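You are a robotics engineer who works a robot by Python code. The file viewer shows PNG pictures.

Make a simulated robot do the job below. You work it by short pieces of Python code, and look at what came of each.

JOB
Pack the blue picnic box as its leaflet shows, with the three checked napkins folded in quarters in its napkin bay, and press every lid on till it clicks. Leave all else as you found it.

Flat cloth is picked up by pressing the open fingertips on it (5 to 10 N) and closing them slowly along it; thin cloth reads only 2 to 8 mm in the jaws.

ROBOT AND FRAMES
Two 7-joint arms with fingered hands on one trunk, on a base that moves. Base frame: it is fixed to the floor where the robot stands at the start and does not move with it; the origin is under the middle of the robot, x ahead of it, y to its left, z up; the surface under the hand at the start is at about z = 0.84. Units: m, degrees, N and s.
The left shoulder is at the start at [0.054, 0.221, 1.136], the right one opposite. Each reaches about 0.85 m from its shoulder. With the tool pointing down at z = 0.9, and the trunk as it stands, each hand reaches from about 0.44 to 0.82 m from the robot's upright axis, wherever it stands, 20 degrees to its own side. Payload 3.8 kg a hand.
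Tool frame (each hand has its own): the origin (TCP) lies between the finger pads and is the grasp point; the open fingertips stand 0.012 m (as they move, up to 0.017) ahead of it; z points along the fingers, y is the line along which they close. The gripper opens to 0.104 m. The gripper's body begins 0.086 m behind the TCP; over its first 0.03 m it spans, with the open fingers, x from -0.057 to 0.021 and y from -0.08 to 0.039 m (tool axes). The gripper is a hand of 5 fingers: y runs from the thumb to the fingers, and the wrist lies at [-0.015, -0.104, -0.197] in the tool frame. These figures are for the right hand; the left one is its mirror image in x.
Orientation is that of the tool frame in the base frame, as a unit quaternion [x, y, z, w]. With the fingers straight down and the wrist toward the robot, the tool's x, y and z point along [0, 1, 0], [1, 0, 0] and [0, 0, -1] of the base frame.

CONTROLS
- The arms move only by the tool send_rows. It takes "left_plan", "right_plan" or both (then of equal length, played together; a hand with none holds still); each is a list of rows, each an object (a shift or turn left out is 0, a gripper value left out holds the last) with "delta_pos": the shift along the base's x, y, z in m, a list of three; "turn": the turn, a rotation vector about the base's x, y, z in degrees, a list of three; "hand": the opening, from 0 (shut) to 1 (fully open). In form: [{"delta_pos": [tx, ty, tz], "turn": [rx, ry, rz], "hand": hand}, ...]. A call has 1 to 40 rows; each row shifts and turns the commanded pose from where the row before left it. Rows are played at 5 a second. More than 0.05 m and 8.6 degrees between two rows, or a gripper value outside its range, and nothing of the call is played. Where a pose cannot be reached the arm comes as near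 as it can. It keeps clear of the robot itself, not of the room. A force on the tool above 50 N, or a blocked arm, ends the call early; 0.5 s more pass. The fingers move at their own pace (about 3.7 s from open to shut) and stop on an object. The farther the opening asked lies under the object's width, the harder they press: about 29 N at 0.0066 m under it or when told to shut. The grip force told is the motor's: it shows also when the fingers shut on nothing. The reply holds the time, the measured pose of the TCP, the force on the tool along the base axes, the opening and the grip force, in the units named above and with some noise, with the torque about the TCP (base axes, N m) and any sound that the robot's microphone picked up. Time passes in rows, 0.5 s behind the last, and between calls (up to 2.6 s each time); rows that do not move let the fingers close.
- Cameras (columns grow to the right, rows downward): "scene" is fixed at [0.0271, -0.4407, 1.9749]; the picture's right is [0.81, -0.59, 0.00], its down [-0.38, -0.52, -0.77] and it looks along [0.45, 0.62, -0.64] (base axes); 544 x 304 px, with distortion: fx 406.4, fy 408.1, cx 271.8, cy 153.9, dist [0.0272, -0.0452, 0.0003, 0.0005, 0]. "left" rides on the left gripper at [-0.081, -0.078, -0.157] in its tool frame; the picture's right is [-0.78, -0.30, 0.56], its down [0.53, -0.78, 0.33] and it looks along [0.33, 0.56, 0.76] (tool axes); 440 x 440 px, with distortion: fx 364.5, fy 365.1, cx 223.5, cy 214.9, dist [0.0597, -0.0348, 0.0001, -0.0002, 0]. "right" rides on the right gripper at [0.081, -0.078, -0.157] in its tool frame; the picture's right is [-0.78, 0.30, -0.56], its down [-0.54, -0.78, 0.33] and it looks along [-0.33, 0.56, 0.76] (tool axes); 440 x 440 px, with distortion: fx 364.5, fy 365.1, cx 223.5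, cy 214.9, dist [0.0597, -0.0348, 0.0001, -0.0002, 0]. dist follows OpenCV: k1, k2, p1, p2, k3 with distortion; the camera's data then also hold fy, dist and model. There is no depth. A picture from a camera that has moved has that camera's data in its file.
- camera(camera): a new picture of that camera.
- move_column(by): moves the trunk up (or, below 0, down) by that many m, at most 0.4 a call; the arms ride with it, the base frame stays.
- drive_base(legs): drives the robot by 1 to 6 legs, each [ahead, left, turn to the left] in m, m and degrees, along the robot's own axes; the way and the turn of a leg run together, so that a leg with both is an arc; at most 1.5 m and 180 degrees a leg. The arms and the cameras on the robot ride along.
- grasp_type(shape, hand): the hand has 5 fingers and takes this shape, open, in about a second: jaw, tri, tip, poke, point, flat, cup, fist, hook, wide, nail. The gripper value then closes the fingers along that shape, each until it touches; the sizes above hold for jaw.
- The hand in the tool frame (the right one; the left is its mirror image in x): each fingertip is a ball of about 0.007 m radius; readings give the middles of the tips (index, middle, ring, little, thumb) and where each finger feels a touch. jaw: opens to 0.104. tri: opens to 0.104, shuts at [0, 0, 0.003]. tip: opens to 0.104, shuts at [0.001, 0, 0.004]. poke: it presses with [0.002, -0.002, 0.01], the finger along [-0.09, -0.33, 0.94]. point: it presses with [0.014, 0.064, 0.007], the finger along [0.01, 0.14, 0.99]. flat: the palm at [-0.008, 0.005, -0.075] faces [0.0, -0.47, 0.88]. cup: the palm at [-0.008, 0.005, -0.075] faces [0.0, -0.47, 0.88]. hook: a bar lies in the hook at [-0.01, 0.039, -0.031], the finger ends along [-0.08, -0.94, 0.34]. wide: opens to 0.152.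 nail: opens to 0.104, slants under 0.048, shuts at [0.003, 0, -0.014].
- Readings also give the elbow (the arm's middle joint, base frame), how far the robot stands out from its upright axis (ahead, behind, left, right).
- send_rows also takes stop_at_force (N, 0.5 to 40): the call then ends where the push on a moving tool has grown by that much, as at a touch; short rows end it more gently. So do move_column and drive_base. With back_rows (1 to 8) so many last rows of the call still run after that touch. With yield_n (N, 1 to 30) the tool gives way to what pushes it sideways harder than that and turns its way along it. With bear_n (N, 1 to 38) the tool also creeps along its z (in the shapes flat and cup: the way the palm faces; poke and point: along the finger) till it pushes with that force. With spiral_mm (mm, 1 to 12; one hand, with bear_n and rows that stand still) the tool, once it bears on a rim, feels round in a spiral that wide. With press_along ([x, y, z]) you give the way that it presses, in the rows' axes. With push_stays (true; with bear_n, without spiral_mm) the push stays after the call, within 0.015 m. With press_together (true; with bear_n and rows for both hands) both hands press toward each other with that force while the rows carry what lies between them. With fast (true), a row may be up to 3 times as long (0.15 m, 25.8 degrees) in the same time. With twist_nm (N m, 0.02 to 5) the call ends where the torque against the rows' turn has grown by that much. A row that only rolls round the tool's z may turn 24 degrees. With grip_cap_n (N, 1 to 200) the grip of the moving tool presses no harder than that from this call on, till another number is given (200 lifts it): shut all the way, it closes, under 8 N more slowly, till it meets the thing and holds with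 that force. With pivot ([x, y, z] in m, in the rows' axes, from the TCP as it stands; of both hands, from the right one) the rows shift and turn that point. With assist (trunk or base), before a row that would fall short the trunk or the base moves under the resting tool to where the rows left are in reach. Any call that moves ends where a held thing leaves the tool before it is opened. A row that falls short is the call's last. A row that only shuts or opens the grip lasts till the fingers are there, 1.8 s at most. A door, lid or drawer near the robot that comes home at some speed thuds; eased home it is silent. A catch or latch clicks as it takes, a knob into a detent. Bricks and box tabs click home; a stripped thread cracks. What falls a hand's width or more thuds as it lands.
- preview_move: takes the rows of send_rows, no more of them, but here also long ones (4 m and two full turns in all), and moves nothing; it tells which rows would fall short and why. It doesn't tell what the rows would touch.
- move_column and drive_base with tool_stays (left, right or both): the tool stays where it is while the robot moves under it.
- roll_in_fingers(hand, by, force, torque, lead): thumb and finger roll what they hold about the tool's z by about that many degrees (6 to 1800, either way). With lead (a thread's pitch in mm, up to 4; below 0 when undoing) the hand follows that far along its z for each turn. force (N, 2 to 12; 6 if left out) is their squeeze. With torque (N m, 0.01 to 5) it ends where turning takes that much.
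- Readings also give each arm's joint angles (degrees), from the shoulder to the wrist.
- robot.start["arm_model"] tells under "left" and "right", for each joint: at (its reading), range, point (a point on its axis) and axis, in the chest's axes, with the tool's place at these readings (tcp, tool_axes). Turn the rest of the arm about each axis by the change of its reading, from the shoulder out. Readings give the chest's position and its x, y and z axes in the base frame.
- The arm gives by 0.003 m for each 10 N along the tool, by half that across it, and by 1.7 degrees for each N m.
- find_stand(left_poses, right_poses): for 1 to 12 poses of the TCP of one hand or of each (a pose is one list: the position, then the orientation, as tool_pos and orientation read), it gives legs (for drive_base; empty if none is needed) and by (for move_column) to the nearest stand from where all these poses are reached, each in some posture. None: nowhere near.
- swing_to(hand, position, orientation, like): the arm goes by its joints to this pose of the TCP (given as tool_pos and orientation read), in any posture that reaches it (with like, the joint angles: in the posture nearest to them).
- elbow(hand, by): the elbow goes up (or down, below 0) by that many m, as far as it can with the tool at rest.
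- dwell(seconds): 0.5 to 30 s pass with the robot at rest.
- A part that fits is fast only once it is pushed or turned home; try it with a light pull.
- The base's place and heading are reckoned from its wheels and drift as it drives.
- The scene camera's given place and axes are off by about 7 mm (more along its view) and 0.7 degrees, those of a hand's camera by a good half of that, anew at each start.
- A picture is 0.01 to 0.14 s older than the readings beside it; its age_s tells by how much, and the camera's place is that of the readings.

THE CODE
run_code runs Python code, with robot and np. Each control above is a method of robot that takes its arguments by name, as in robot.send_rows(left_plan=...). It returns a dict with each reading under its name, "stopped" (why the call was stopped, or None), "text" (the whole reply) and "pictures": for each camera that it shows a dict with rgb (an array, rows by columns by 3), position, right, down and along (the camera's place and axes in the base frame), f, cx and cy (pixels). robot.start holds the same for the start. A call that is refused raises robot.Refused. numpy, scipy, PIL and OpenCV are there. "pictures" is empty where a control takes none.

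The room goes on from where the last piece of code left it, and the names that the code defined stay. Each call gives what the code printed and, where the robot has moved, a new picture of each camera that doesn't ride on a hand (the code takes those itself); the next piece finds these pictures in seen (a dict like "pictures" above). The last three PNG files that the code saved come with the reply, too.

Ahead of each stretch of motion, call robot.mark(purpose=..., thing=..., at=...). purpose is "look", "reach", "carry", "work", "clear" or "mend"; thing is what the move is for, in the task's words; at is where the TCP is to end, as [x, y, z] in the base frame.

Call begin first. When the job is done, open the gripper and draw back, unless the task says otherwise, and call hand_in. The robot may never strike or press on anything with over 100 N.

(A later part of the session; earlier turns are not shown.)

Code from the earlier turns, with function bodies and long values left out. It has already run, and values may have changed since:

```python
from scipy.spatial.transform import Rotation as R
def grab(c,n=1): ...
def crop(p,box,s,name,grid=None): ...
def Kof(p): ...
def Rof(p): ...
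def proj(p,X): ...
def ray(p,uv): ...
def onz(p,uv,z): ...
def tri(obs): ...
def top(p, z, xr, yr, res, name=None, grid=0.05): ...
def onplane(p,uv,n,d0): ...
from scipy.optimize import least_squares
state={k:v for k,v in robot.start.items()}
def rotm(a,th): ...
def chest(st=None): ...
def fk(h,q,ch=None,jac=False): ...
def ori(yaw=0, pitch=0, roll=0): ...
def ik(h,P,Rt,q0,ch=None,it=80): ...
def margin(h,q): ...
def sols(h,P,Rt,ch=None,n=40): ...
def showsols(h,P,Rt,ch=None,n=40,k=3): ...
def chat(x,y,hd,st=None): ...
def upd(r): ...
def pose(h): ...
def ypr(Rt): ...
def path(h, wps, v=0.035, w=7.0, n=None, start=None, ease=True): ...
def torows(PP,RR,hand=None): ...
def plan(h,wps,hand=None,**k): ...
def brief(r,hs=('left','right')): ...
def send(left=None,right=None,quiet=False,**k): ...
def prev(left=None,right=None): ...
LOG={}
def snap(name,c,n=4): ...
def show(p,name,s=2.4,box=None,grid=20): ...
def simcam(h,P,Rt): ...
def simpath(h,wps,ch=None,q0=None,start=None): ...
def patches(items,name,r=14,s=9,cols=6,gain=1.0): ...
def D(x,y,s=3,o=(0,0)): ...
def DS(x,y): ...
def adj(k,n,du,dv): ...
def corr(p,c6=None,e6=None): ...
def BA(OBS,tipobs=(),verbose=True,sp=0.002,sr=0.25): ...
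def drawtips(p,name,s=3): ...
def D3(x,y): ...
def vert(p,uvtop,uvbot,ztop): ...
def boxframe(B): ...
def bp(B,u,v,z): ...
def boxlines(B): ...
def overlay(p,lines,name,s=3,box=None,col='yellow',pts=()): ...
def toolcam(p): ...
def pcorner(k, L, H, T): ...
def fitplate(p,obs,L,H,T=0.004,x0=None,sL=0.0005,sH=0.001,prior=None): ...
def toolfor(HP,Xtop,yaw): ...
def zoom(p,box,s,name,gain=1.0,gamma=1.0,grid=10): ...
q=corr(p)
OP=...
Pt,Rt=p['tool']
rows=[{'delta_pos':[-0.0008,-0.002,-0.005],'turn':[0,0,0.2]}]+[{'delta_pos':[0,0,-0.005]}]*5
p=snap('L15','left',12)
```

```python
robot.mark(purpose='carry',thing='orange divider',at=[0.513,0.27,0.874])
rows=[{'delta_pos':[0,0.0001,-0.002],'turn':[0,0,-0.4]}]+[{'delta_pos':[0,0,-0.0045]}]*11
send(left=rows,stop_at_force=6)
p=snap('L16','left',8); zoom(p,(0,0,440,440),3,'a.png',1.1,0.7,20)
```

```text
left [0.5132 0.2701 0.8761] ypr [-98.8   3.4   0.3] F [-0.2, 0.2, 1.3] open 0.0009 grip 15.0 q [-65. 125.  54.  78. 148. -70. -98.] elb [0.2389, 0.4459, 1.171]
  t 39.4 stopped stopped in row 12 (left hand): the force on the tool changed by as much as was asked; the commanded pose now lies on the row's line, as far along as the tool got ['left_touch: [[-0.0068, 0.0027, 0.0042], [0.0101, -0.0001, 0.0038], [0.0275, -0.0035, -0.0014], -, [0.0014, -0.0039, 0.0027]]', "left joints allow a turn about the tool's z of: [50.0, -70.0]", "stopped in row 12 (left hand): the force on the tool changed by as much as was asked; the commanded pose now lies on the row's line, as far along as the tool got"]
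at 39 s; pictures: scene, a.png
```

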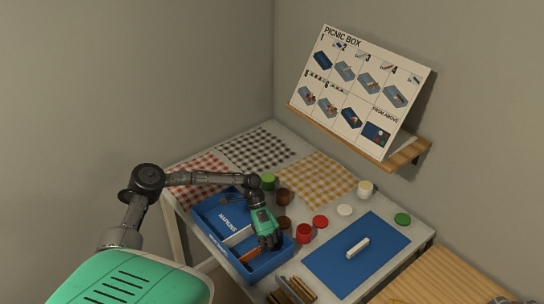

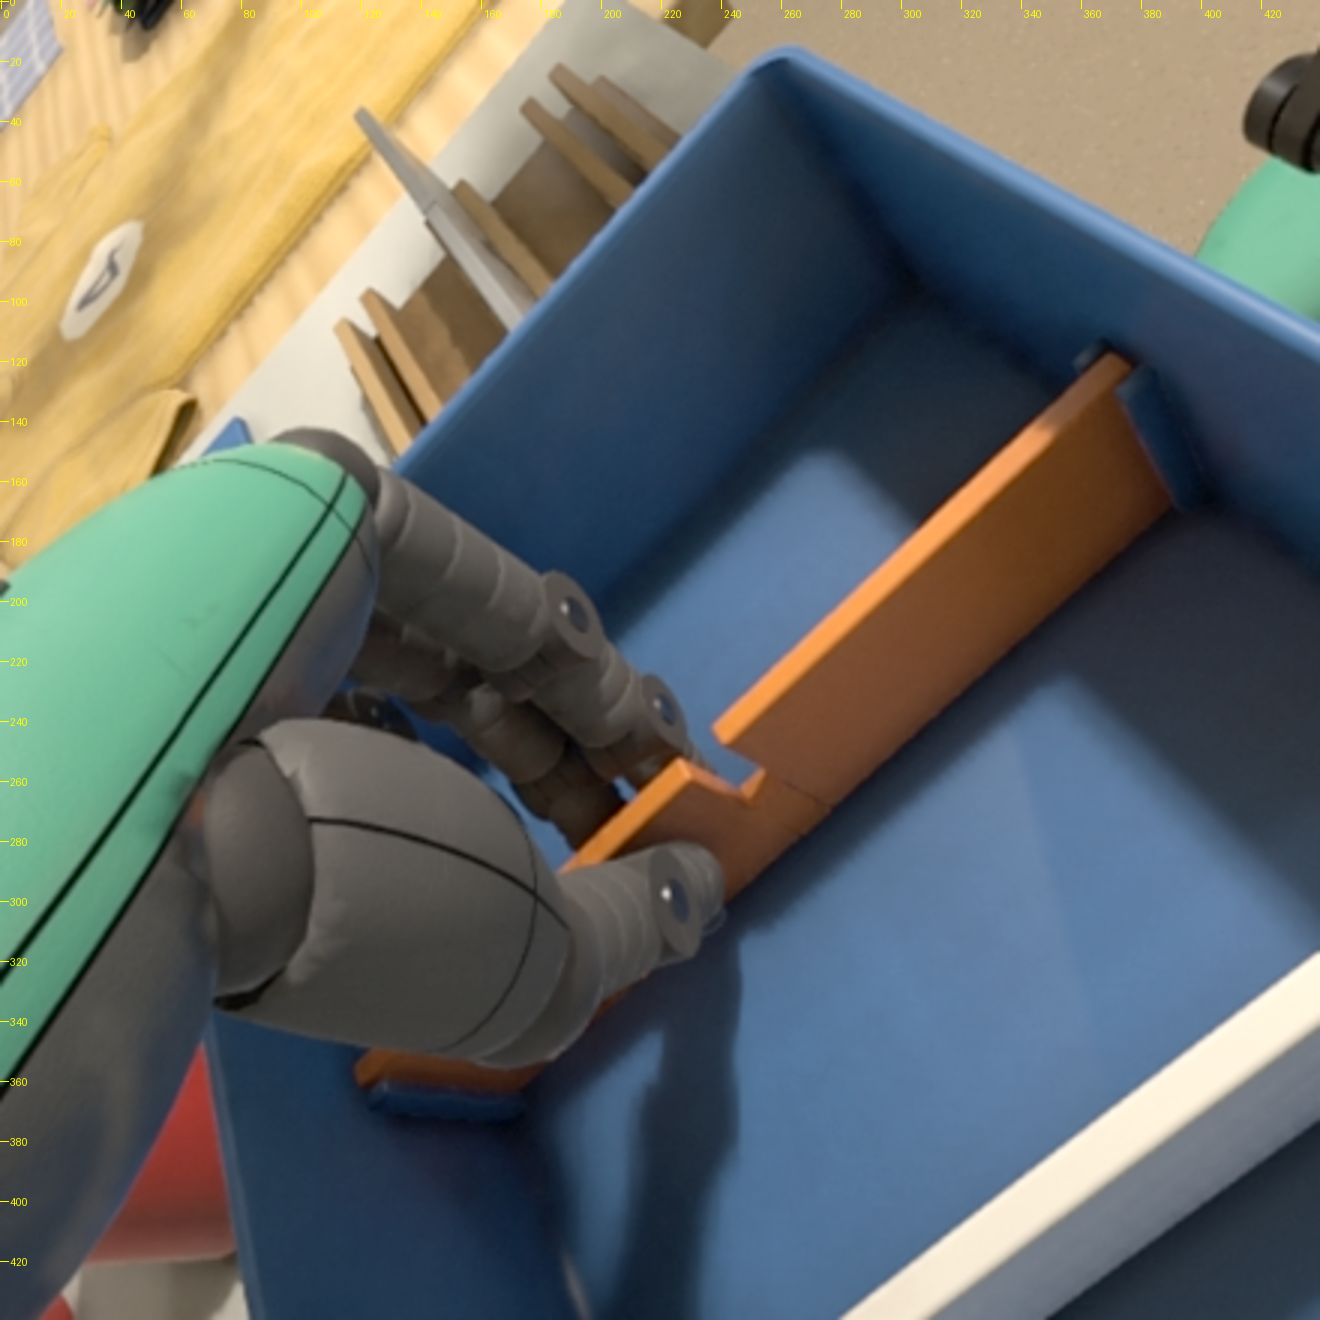

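```python
c11,c12,c13,c14,c16=[corr(LOG[n]) for n in('L11','L12','L13','L14','L16')]
print('grey',onz(c11,[D(664,1277),D(975,1017)],0.888),onz(c12,[D(873,409,2),D(571,662,2),D(333,868,2)],0.888),onz(c13,[D(702,1270),D(1000,1025)],0.888))
print('notch in box',onz(c16,[D(697,745)],0.8857),'orange ends',onz(c16,[D(1120,357),D(358,1076)],0.8857))
robot.mark(purpose='clear',thing='orange divider',at=[0.513,0.27,0.915])
send(left=[{'hand':0.28},{},{'delta_pos':[0,0,0.012]},{'delta_pos':[0,0,0.028]}],quiet=True); print(pose('left')[0])
tp=[0.4858,0.100,0.882]
robot.mark(purpose='reach',thing='grey divider',at=tp)
rows=plan('left',[([0.505,0.245,0.955],ori(-85)),([0.488,0.125,0.955],ori(-18)),([0.4858,0.100,0.92],ori(-9))])
if prev(left=rows):
    send(left=rows)
    p=snap('L17','left',6)
    ex=np.array([-np.sin(np.radians(3.1)),np.cos(np.radians(3.1)),0]); c=np.array([0.487,0.077,0.888])
    overlay(corr(p),[(c-ex*0.076,c+ex*0.076)],'a.png',pts=[c])
```

```text
grey [[0.4807 0.1531 0.888 ]
 [0.4855 0.0766 0.888 ]] [[0.4902 0.0009 0.888 ]
 [0.4858 0.0778 0.888 ]
 [0.4813 0.1535 0.888 ]] [[0.4806 0.1533 0.888 ]
 [0.4853 0.0767 0.888 ]]
notch in box [[0.495  0.2685 0.8857]] orange ends [[0.408  0.2648 0.8857]
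 [0.5822 0.275  0.8857]]
[0.513  0.2699 0.9156]
every row is in reach
left [0.4855 0.0999 0.9193] ypr [-8.9  0.2  0. ] F [-0.1, -0.2, 0.0] open 0.0287 grip 0.1 q [-40. 143.  42. 124.  64. -46.  88.] elb [0.251, 0.3821, 1.2822]
  t 45.4 stopped None ["left joints allow a turn about the tool's z of: [30.0, -40.0]"]
at 45 s; pictures: scene, a.png
```

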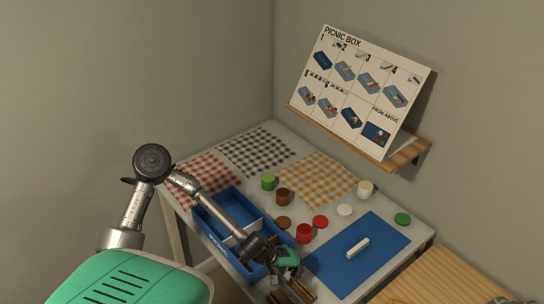

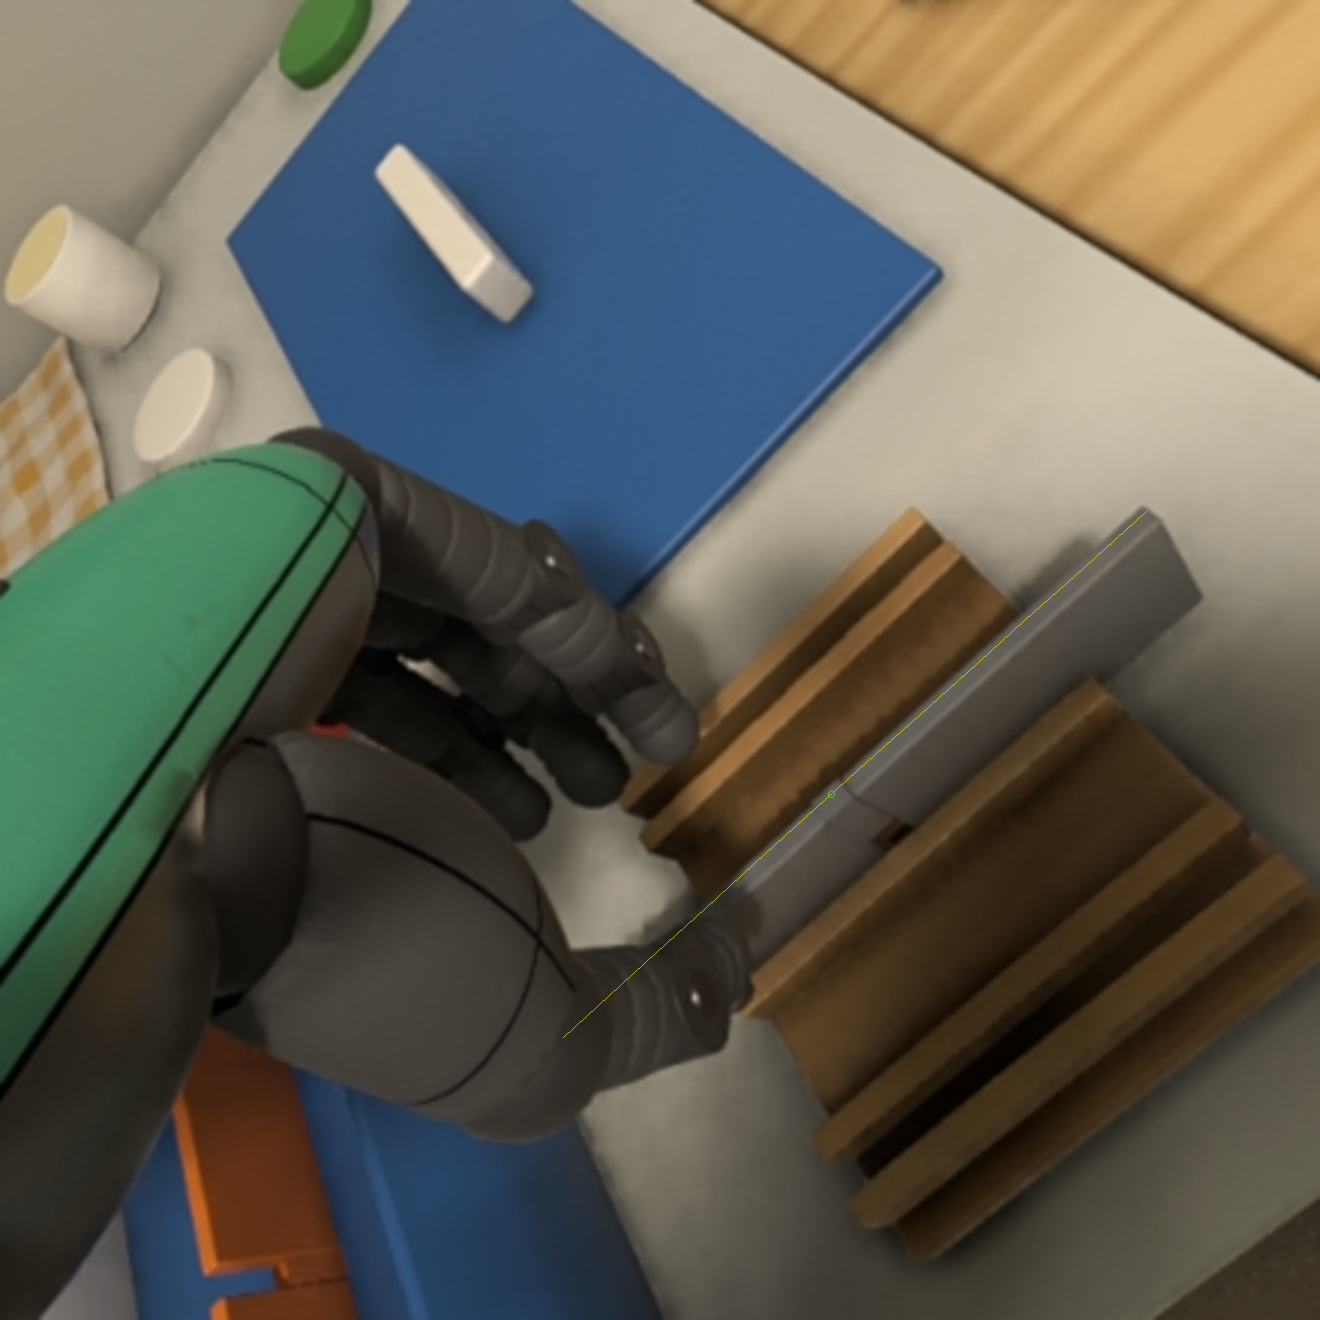

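```python
tp=[0.4846,0.100,0.882]
robot.mark(purpose='reach',thing='grey divider',at=tp)
send(left=plan('left',[(tp,ori(-8.8))],v=0.02)+[{'hand':0.0}],grip_cap_n=15)
robot.mark(purpose='carry',thing='grey divider',at=[0.485,0.1,0.945])
send(left=plan('left',[([0.4846,0.100,0.945],ori(-8.8))],v=0.02))
p=snap('L18','left',12); zoom(p,(0,0,440,440),3,'a.png',1.2,0.7,20)
```

```text
left [0.485  0.1001 0.8829] ypr [-9.1 -0.2 -0.1] F [0.0, 0.1, 0.2] open 0.0 grip 15.2 q [-50. 140.  47. 123.  56. -50.  89.] elb [0.267, 0.3939, 1.2412]
  t 48.3 stopped None ['left_touch: [[-0.0066, 0.001, 0.0042], [0.0111, -0.0012, 0.0024], [0.0268, -0.0022, -0.0001], -, [0.001, -0.0041, 0.0029]]', "left joints allow a turn about the tool's z of: [30.0, -40.0]"]
left [0.4844 0.1003 0.9449] ypr [-8.4 -0.2 -0.1] F [0.1, 0.0, -0.5] open 0.0 grip 14.7 q [-42. 138.  50. 125.  68. -53.  81.] elb [0.244, 0.4011, 1.269]
  t 49.9 stopped None ['left_touch: [[-0.0058, 0.0009, 0.0044], [0.0104, -0.0003, 0.0036], [0.0263, -0.0042, -0.0004], -, [0.001, -0.0054, 0.0029]]', "left joints allow a turn about the tool's z of: [120.0, -50.0]"]
at 50 s; pictures: scene, a.png
```

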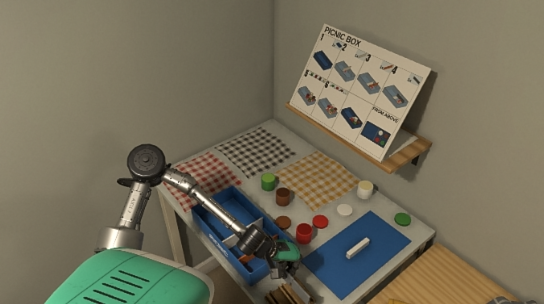

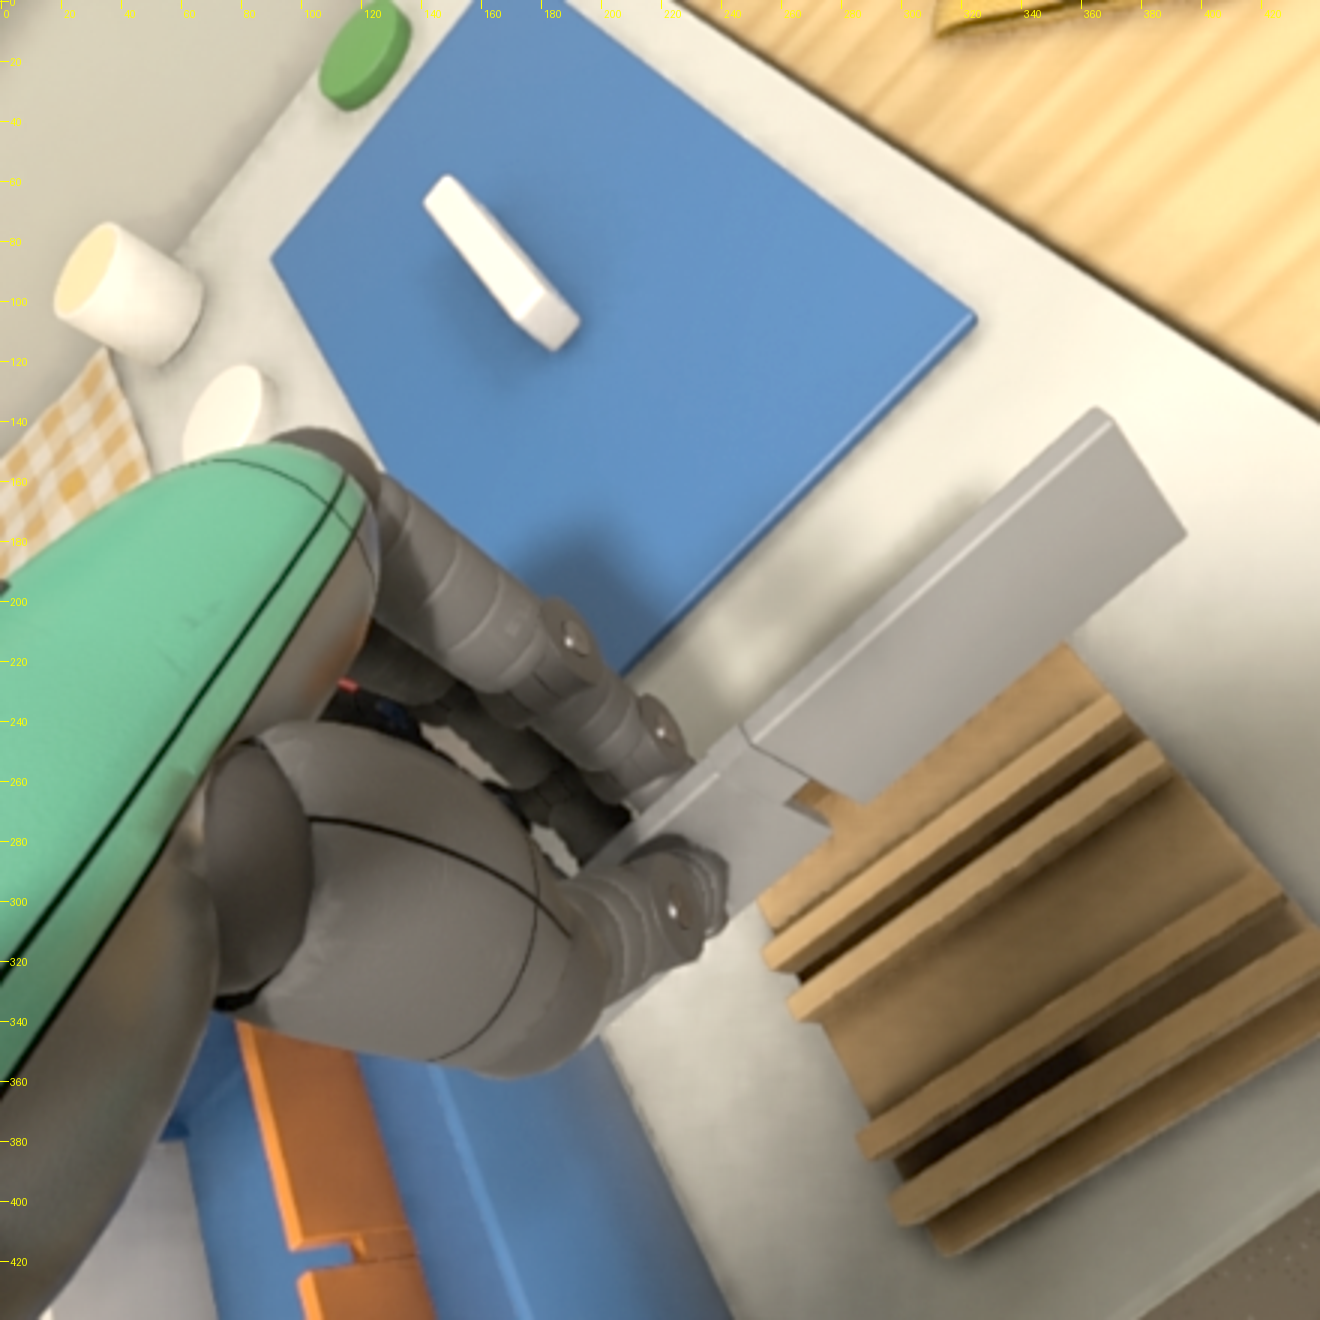

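```python
zoom(p,(220,125,410,290),7,'a.png',1.0,0.8)
def fitgrey(p,ob,H=0.038,L=0.1528):
    c=toolcam(p)
    def f(x):
        Rp=R.from_rotvec(x[3:6]).as_matrix(); H_,w=x[6:8]; T=0.0042
        M=dict(TRf=[-L/2,T/2,0],TRn=[-L/2,-T/2,0],BRn=[-L/2,-T/2,H_],NR=[-w/2,-T/2,H_],NL=[w/2,-T/2,H_],SRn=[-w/2,-T/2,0],SRf=[-w/2,T/2,0],NLt=[w/2,-T/2,H_/2],NRt=[-w/2,-T/2,H_/2])
        r=[(proj(c,x[:3]+Rp@np.array(M[k]))[0]-uv)/0.6 for k,uv in ob.items()]
        r.append([(H_-H)/0.0005,(w-0.009)/0.002,((x[:3]+Rp@[0.023,0,0.01])[1]+0.0015)/0.001])
        return np.concatenate(r)
    s=least_squares(f,np.r_[-0.023,0.004,-0.008,0,0,-0.15,H,0.009],x_scale=0.003); x=s.x; sd=np.sqrt(np.diag(np.linalg.inv(s.jac.T@s.jac)))
    print('pos',x[:3],'rot',np.degrees(x[3:6]).round(2),x[6:],'res',s.fun.round(1),'sd',(sd[:3]*1000).round(2),np.degrees(sd[3:6]).round(2))
    return x[:3],R.from_rotvec(x[3:6]).as_matrix(),np.array([L,x[6],0.0042])
GP=fitgrey(p,dict(TRf=D(1097,405),TRn=D(1115,419),BRn=D(1188,535),NR=D(864,804),NL=D(834,830),SRn=D(750,741),SRf=D(740,724),NLt=D(783,804)))
print(state['left_fingertips'])
```

```text
pos [-0.0223  0.0034 -0.0072] rot [ 4.62 -1.47 -9.69] [0.0381 0.0075] res [-0.2 -0.3  0.   0.1  0.1  0.1  0.1  0.5  0.3 -0.1  0.7  0.6  0.3  0.  -1.4 -0.8  0.1 -0.8  0.3] sd [0.19 0.33 0.48] [0.6  0.39 0.31]
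[[-0.0052, 0.0059, 0.0051], [0.0112, 0.0044, 0.0035], [0.027, 0.0019, 0.0], [0.0432, 0.0013, -0.0122], [0.001, -0.0098, 0.0021]]
at 50 s; pictures: a.png
```

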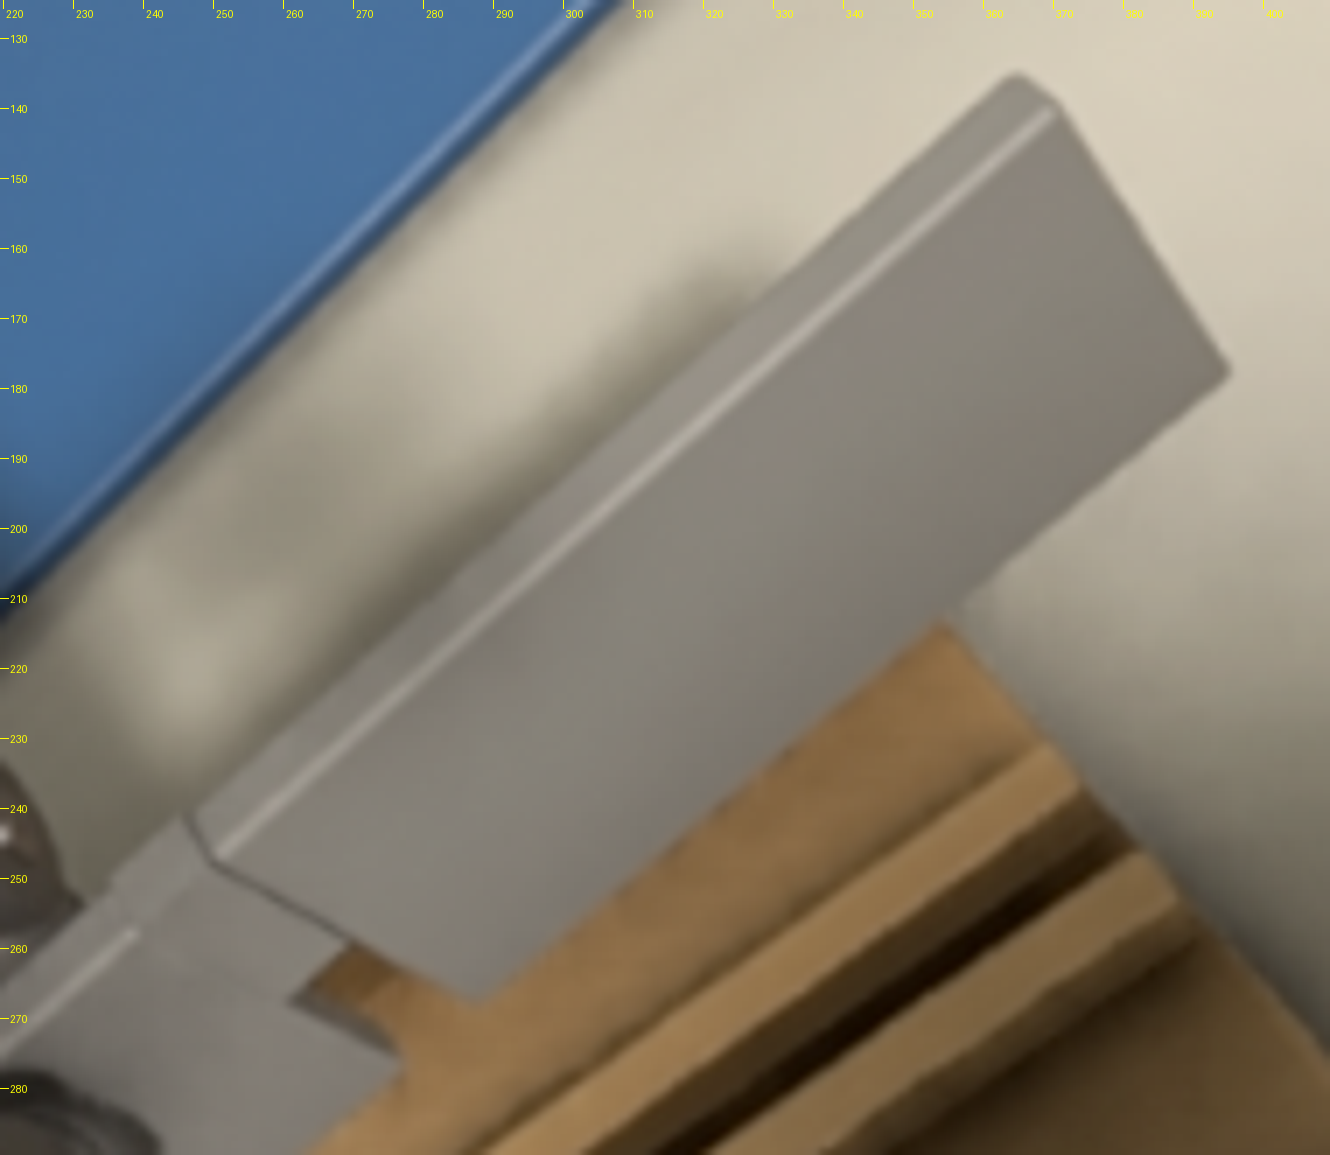

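```python
q=corr(p)
print(onz(q,[D(293,1249),D(303,1275),D(243,1030)],0.8857),onz(corr(LOG['L17']),[D(208,1274),D(216,1302)],0.8857))
N=np.array([0.4945,0.271])
T1=toolfor(GP,[N[0],N[1],0.918+0.038],3.7); print(T1[0],ypr(T1[1]))
rows=plan('left',[([0.487,0.14,0.968],T1[1]),([T1[0][0],T1[0][1]-0.02,0.965],None),T1])
if prev(left=rows):
    robot.mark(purpose='carry',thing='grey divider',at=T1[0].tolist())
    send(left=rows)
    p=snap('L19','left',12)
    zoom(p,(0,0,440,440),3,'a.png',1.2,0.7,20); zoom(p,(220,230,340,330),10,'b.png',1.2,0.7,10)
```

```text
[[0.4953 0.2704 0.8857]
 [0.488  0.2687 0.8857]
 [0.559  0.2734 0.8857]] [[0.4951 0.2699 0.8857]
 [0.4882 0.2687 0.8857]]
[0.494  0.2937 0.9493] [-6.0651  4.4745  1.8563]
every row is in reach
left [0.4936 0.2944 0.9487] ypr [-6.2  4.7  1.8] F [0.0, 0.2, -0.3] open 0.0 grip 15.3 q [-26.  99.  33. 126.  64. -52.  46.] elb [0.1092, 0.507, 1.1709]
  t 52.0 stopped None ['left_touch: [[-0.0059, 0.0012, 0.0039], [0.0115, -0.0009, 0.0031], [0.0253, -0.0033, -0.0004], -, [0.0002, -0.006, 0.003]]', "left joints allow a turn about the tool's z of: [200.0, -140.0]"]
at 52 s; pictures: scene, a.png, b.png
```

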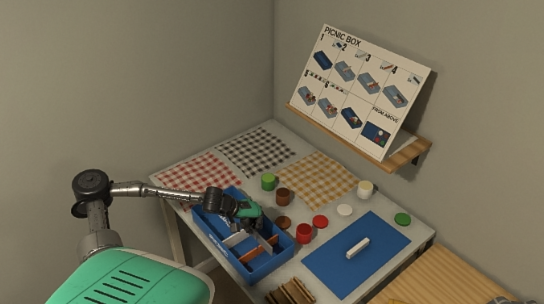

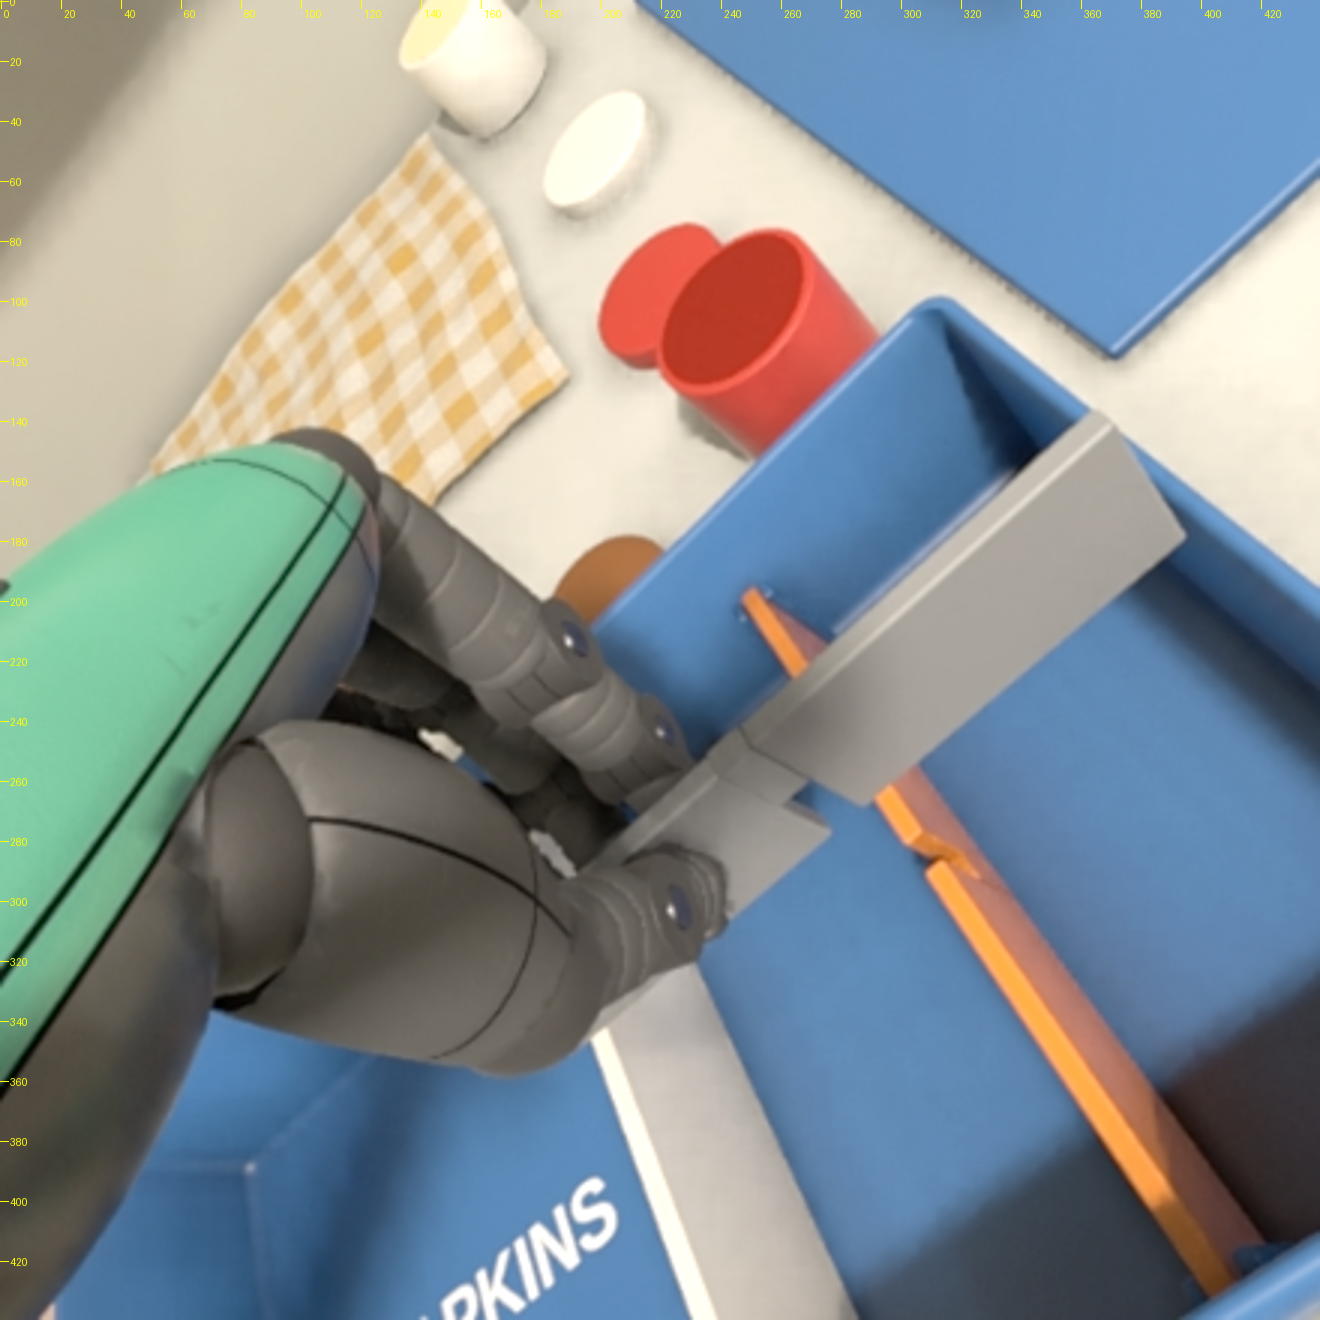

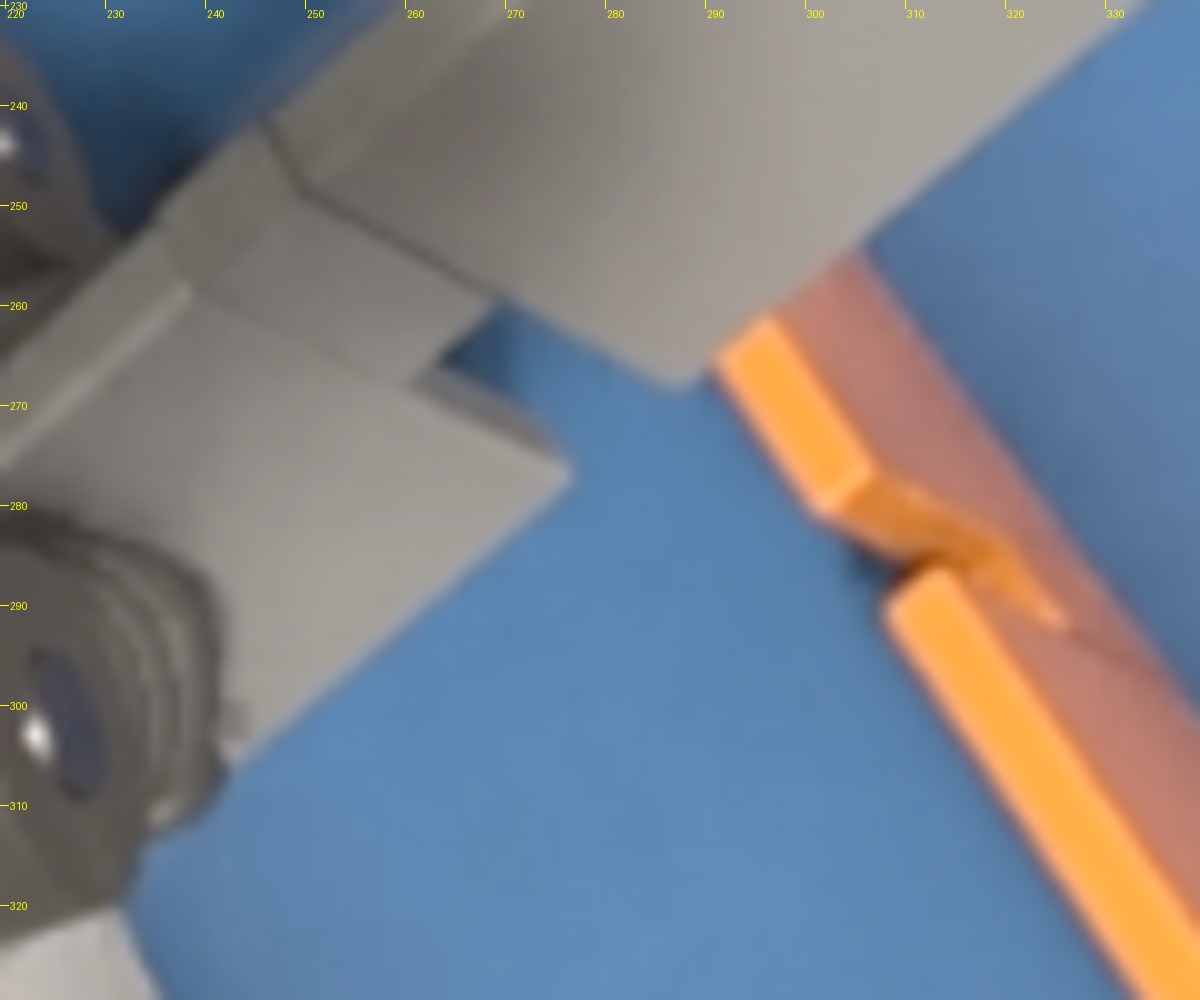

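```python
q=corr(p); Pt,Rt=p['tool']
GP=fitgrey(p,dict(TRf=D(1097,406),TRn=D(1115,420),BRn=D(1188,536),NR=(287.3,269),NL=(277.2,277),SRn=(249.7,248.5),SRf=(245.5,241),NLt=(260,268.3),NRt=(270,259)))
Nn=onz(q,[(307.4,283.5)],0.8857)[0]; G=Pt+Rt@(GP[0]+GP[1]@[0,0,0.038]); print(Nn,G,ypr(Rt@GP[1]))
print('orange line',onz(q,[D(751,594),D(1218,1285)],0.8857),'white',onz(q,[D(600,1040),D(703,1315)],0.8995),'wall',onz(q,[D(1319,600),D(960,312)],0.911))
print(Pt+Rt@(GP[0]+GP[1]@[-0.0764,0,0.038]),Pt+Rt@(GP[0]+GP[1]@[0.0764,0,0.038]))
d=Nn-G
robot.mark(purpose='carry',thing='grey divider',at=(Pt+[d[0],d[1],-0.028]).tolist())
rows=[{'delta_pos':[d[0],d[1],-0.003]}]+[{'delta_pos':[0,0,-0.005]}]*5
send(left=rows,stop_at_force=3)
p=snap('L20','left',12); zoom(p,(0,0,440,440),3,'a.png',1.2,0.7,20); zoom(p,(220,230,340,330),10,'b.png',1.2,0.7,10)
```

```text
pos [-0.0227  0.003  -0.008 ] rot [ 4.61 -1.34 -9.84] [0.038  0.0074] res [-0.2 -0.3  0.1  0.1  0.   0.2  0.1 -0.3  0.5  0.2 -0.1 -1.   0.8  1.4 -0.9 -0.4 -0.4  0.1  0.1 -0.8 -0.2] sd [0.19 0.32 0.47] [0.6  0.39 0.3 ]
[0.4935 0.2706 0.8857] [0.4937 0.2713 0.9182] [3.7615 0.2267 0.0226]
orange line [[0.5797 0.2753 0.8857]
 [0.4083 0.2655 0.8857]] white [[0.4956 0.3525 0.8995]
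 [0.4386 0.3484 0.8995]] wall [[0.4775 0.1875 0.911 ]
 [0.5804 0.1942 0.911 ]]
[0.4987 0.1951 0.9181] [0.4886 0.3476 0.9182]
left [0.4943 0.2928 0.9202] ypr [-6.2  4.6  1.9] F [-0.2, 0.0, -0.2] open 0.0 grip 14.8 q [-29. 100.  30. 126.  59. -48.  50.] elb [0.115, 0.5061, 1.1719]
  t 53.7 stopped None ['left_touch: [[-0.0062, 0.0012, 0.0037], [0.0097, -0.0004, 0.0023], [0.0253, -0.0043, -0.0001], -, [0.0011, -0.0052, 0.0036]]', "left joints allow a turn about the tool's z of: [200.0, -130.0]"]
at 54 s; pictures: scene, a.png, b.png
```

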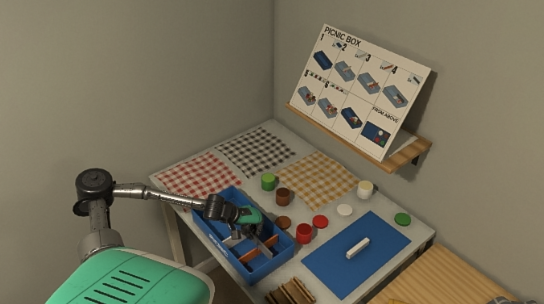

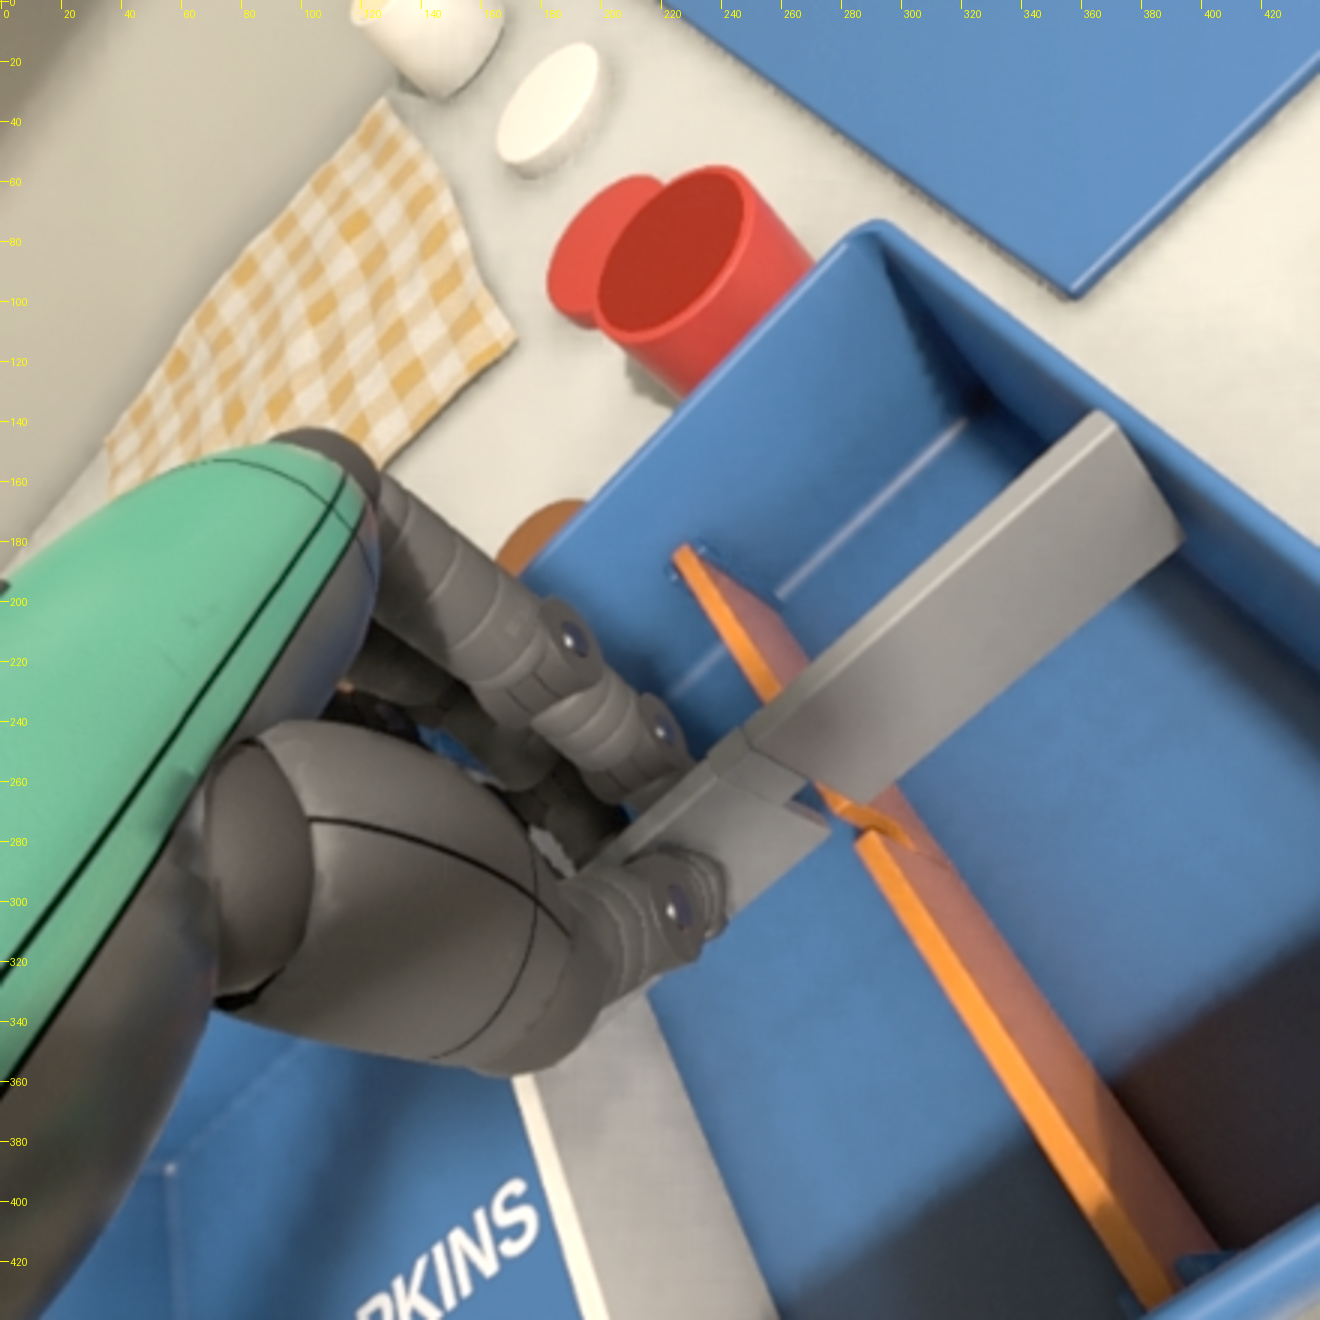

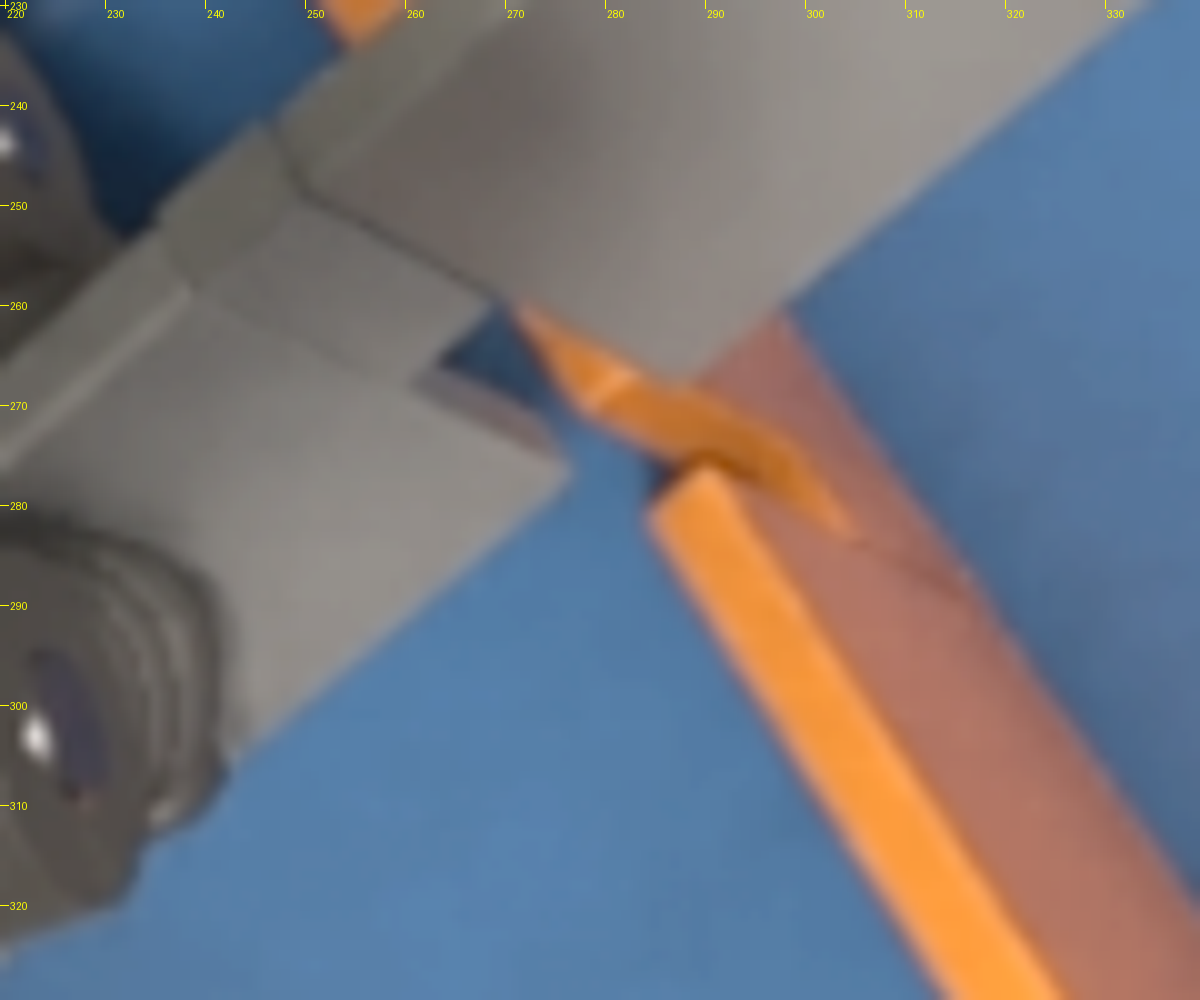

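```python
robot.mark(purpose='carry',thing='grey divider',at=[0.4937,0.293,0.877])
rows=[{'delta_pos':[-0.0006,0.0002,-0.003]}]+[{'delta_pos':[0,0,-0.0045]}]*10
send(left=rows,stop_at_force=6)
p=snap('L21','left',8); zoom(p,(0,0,440,440),3,'a.png',1.1,0.7,20)
```

```text
left [0.4938 0.2929 0.8779] ypr [-6.2  4.7  2. ] F [-0.3, 0.1, 1.0] open 0.0002 grip 15.0 q [-35. 103.  28. 125.  50. -43.  58.] elb [0.1269, 0.5031, 1.1729]
  t 56.6 stopped stopped in row 11 (left hand): the force on the tool changed by as much as was asked; the commanded pose now lies on the row's line, as far along as the tool got ['left_touch: [[-0.0067, 0.001, 0.0043], [0.0096, -0.0005, 0.0021], [0.026, -0.0034, -0.0006], -, [0.0015, -0.0053, 0.0032]]', "left joints allow a turn about the tool's z of: [20.0, -130.0]", "stopped in row 11 (left hand): the force on the tool changed by as much as was asked; the commanded pose now lies on the row's line, as far along as the tool got"]
at 57 s; pictures: scene, a.png
```

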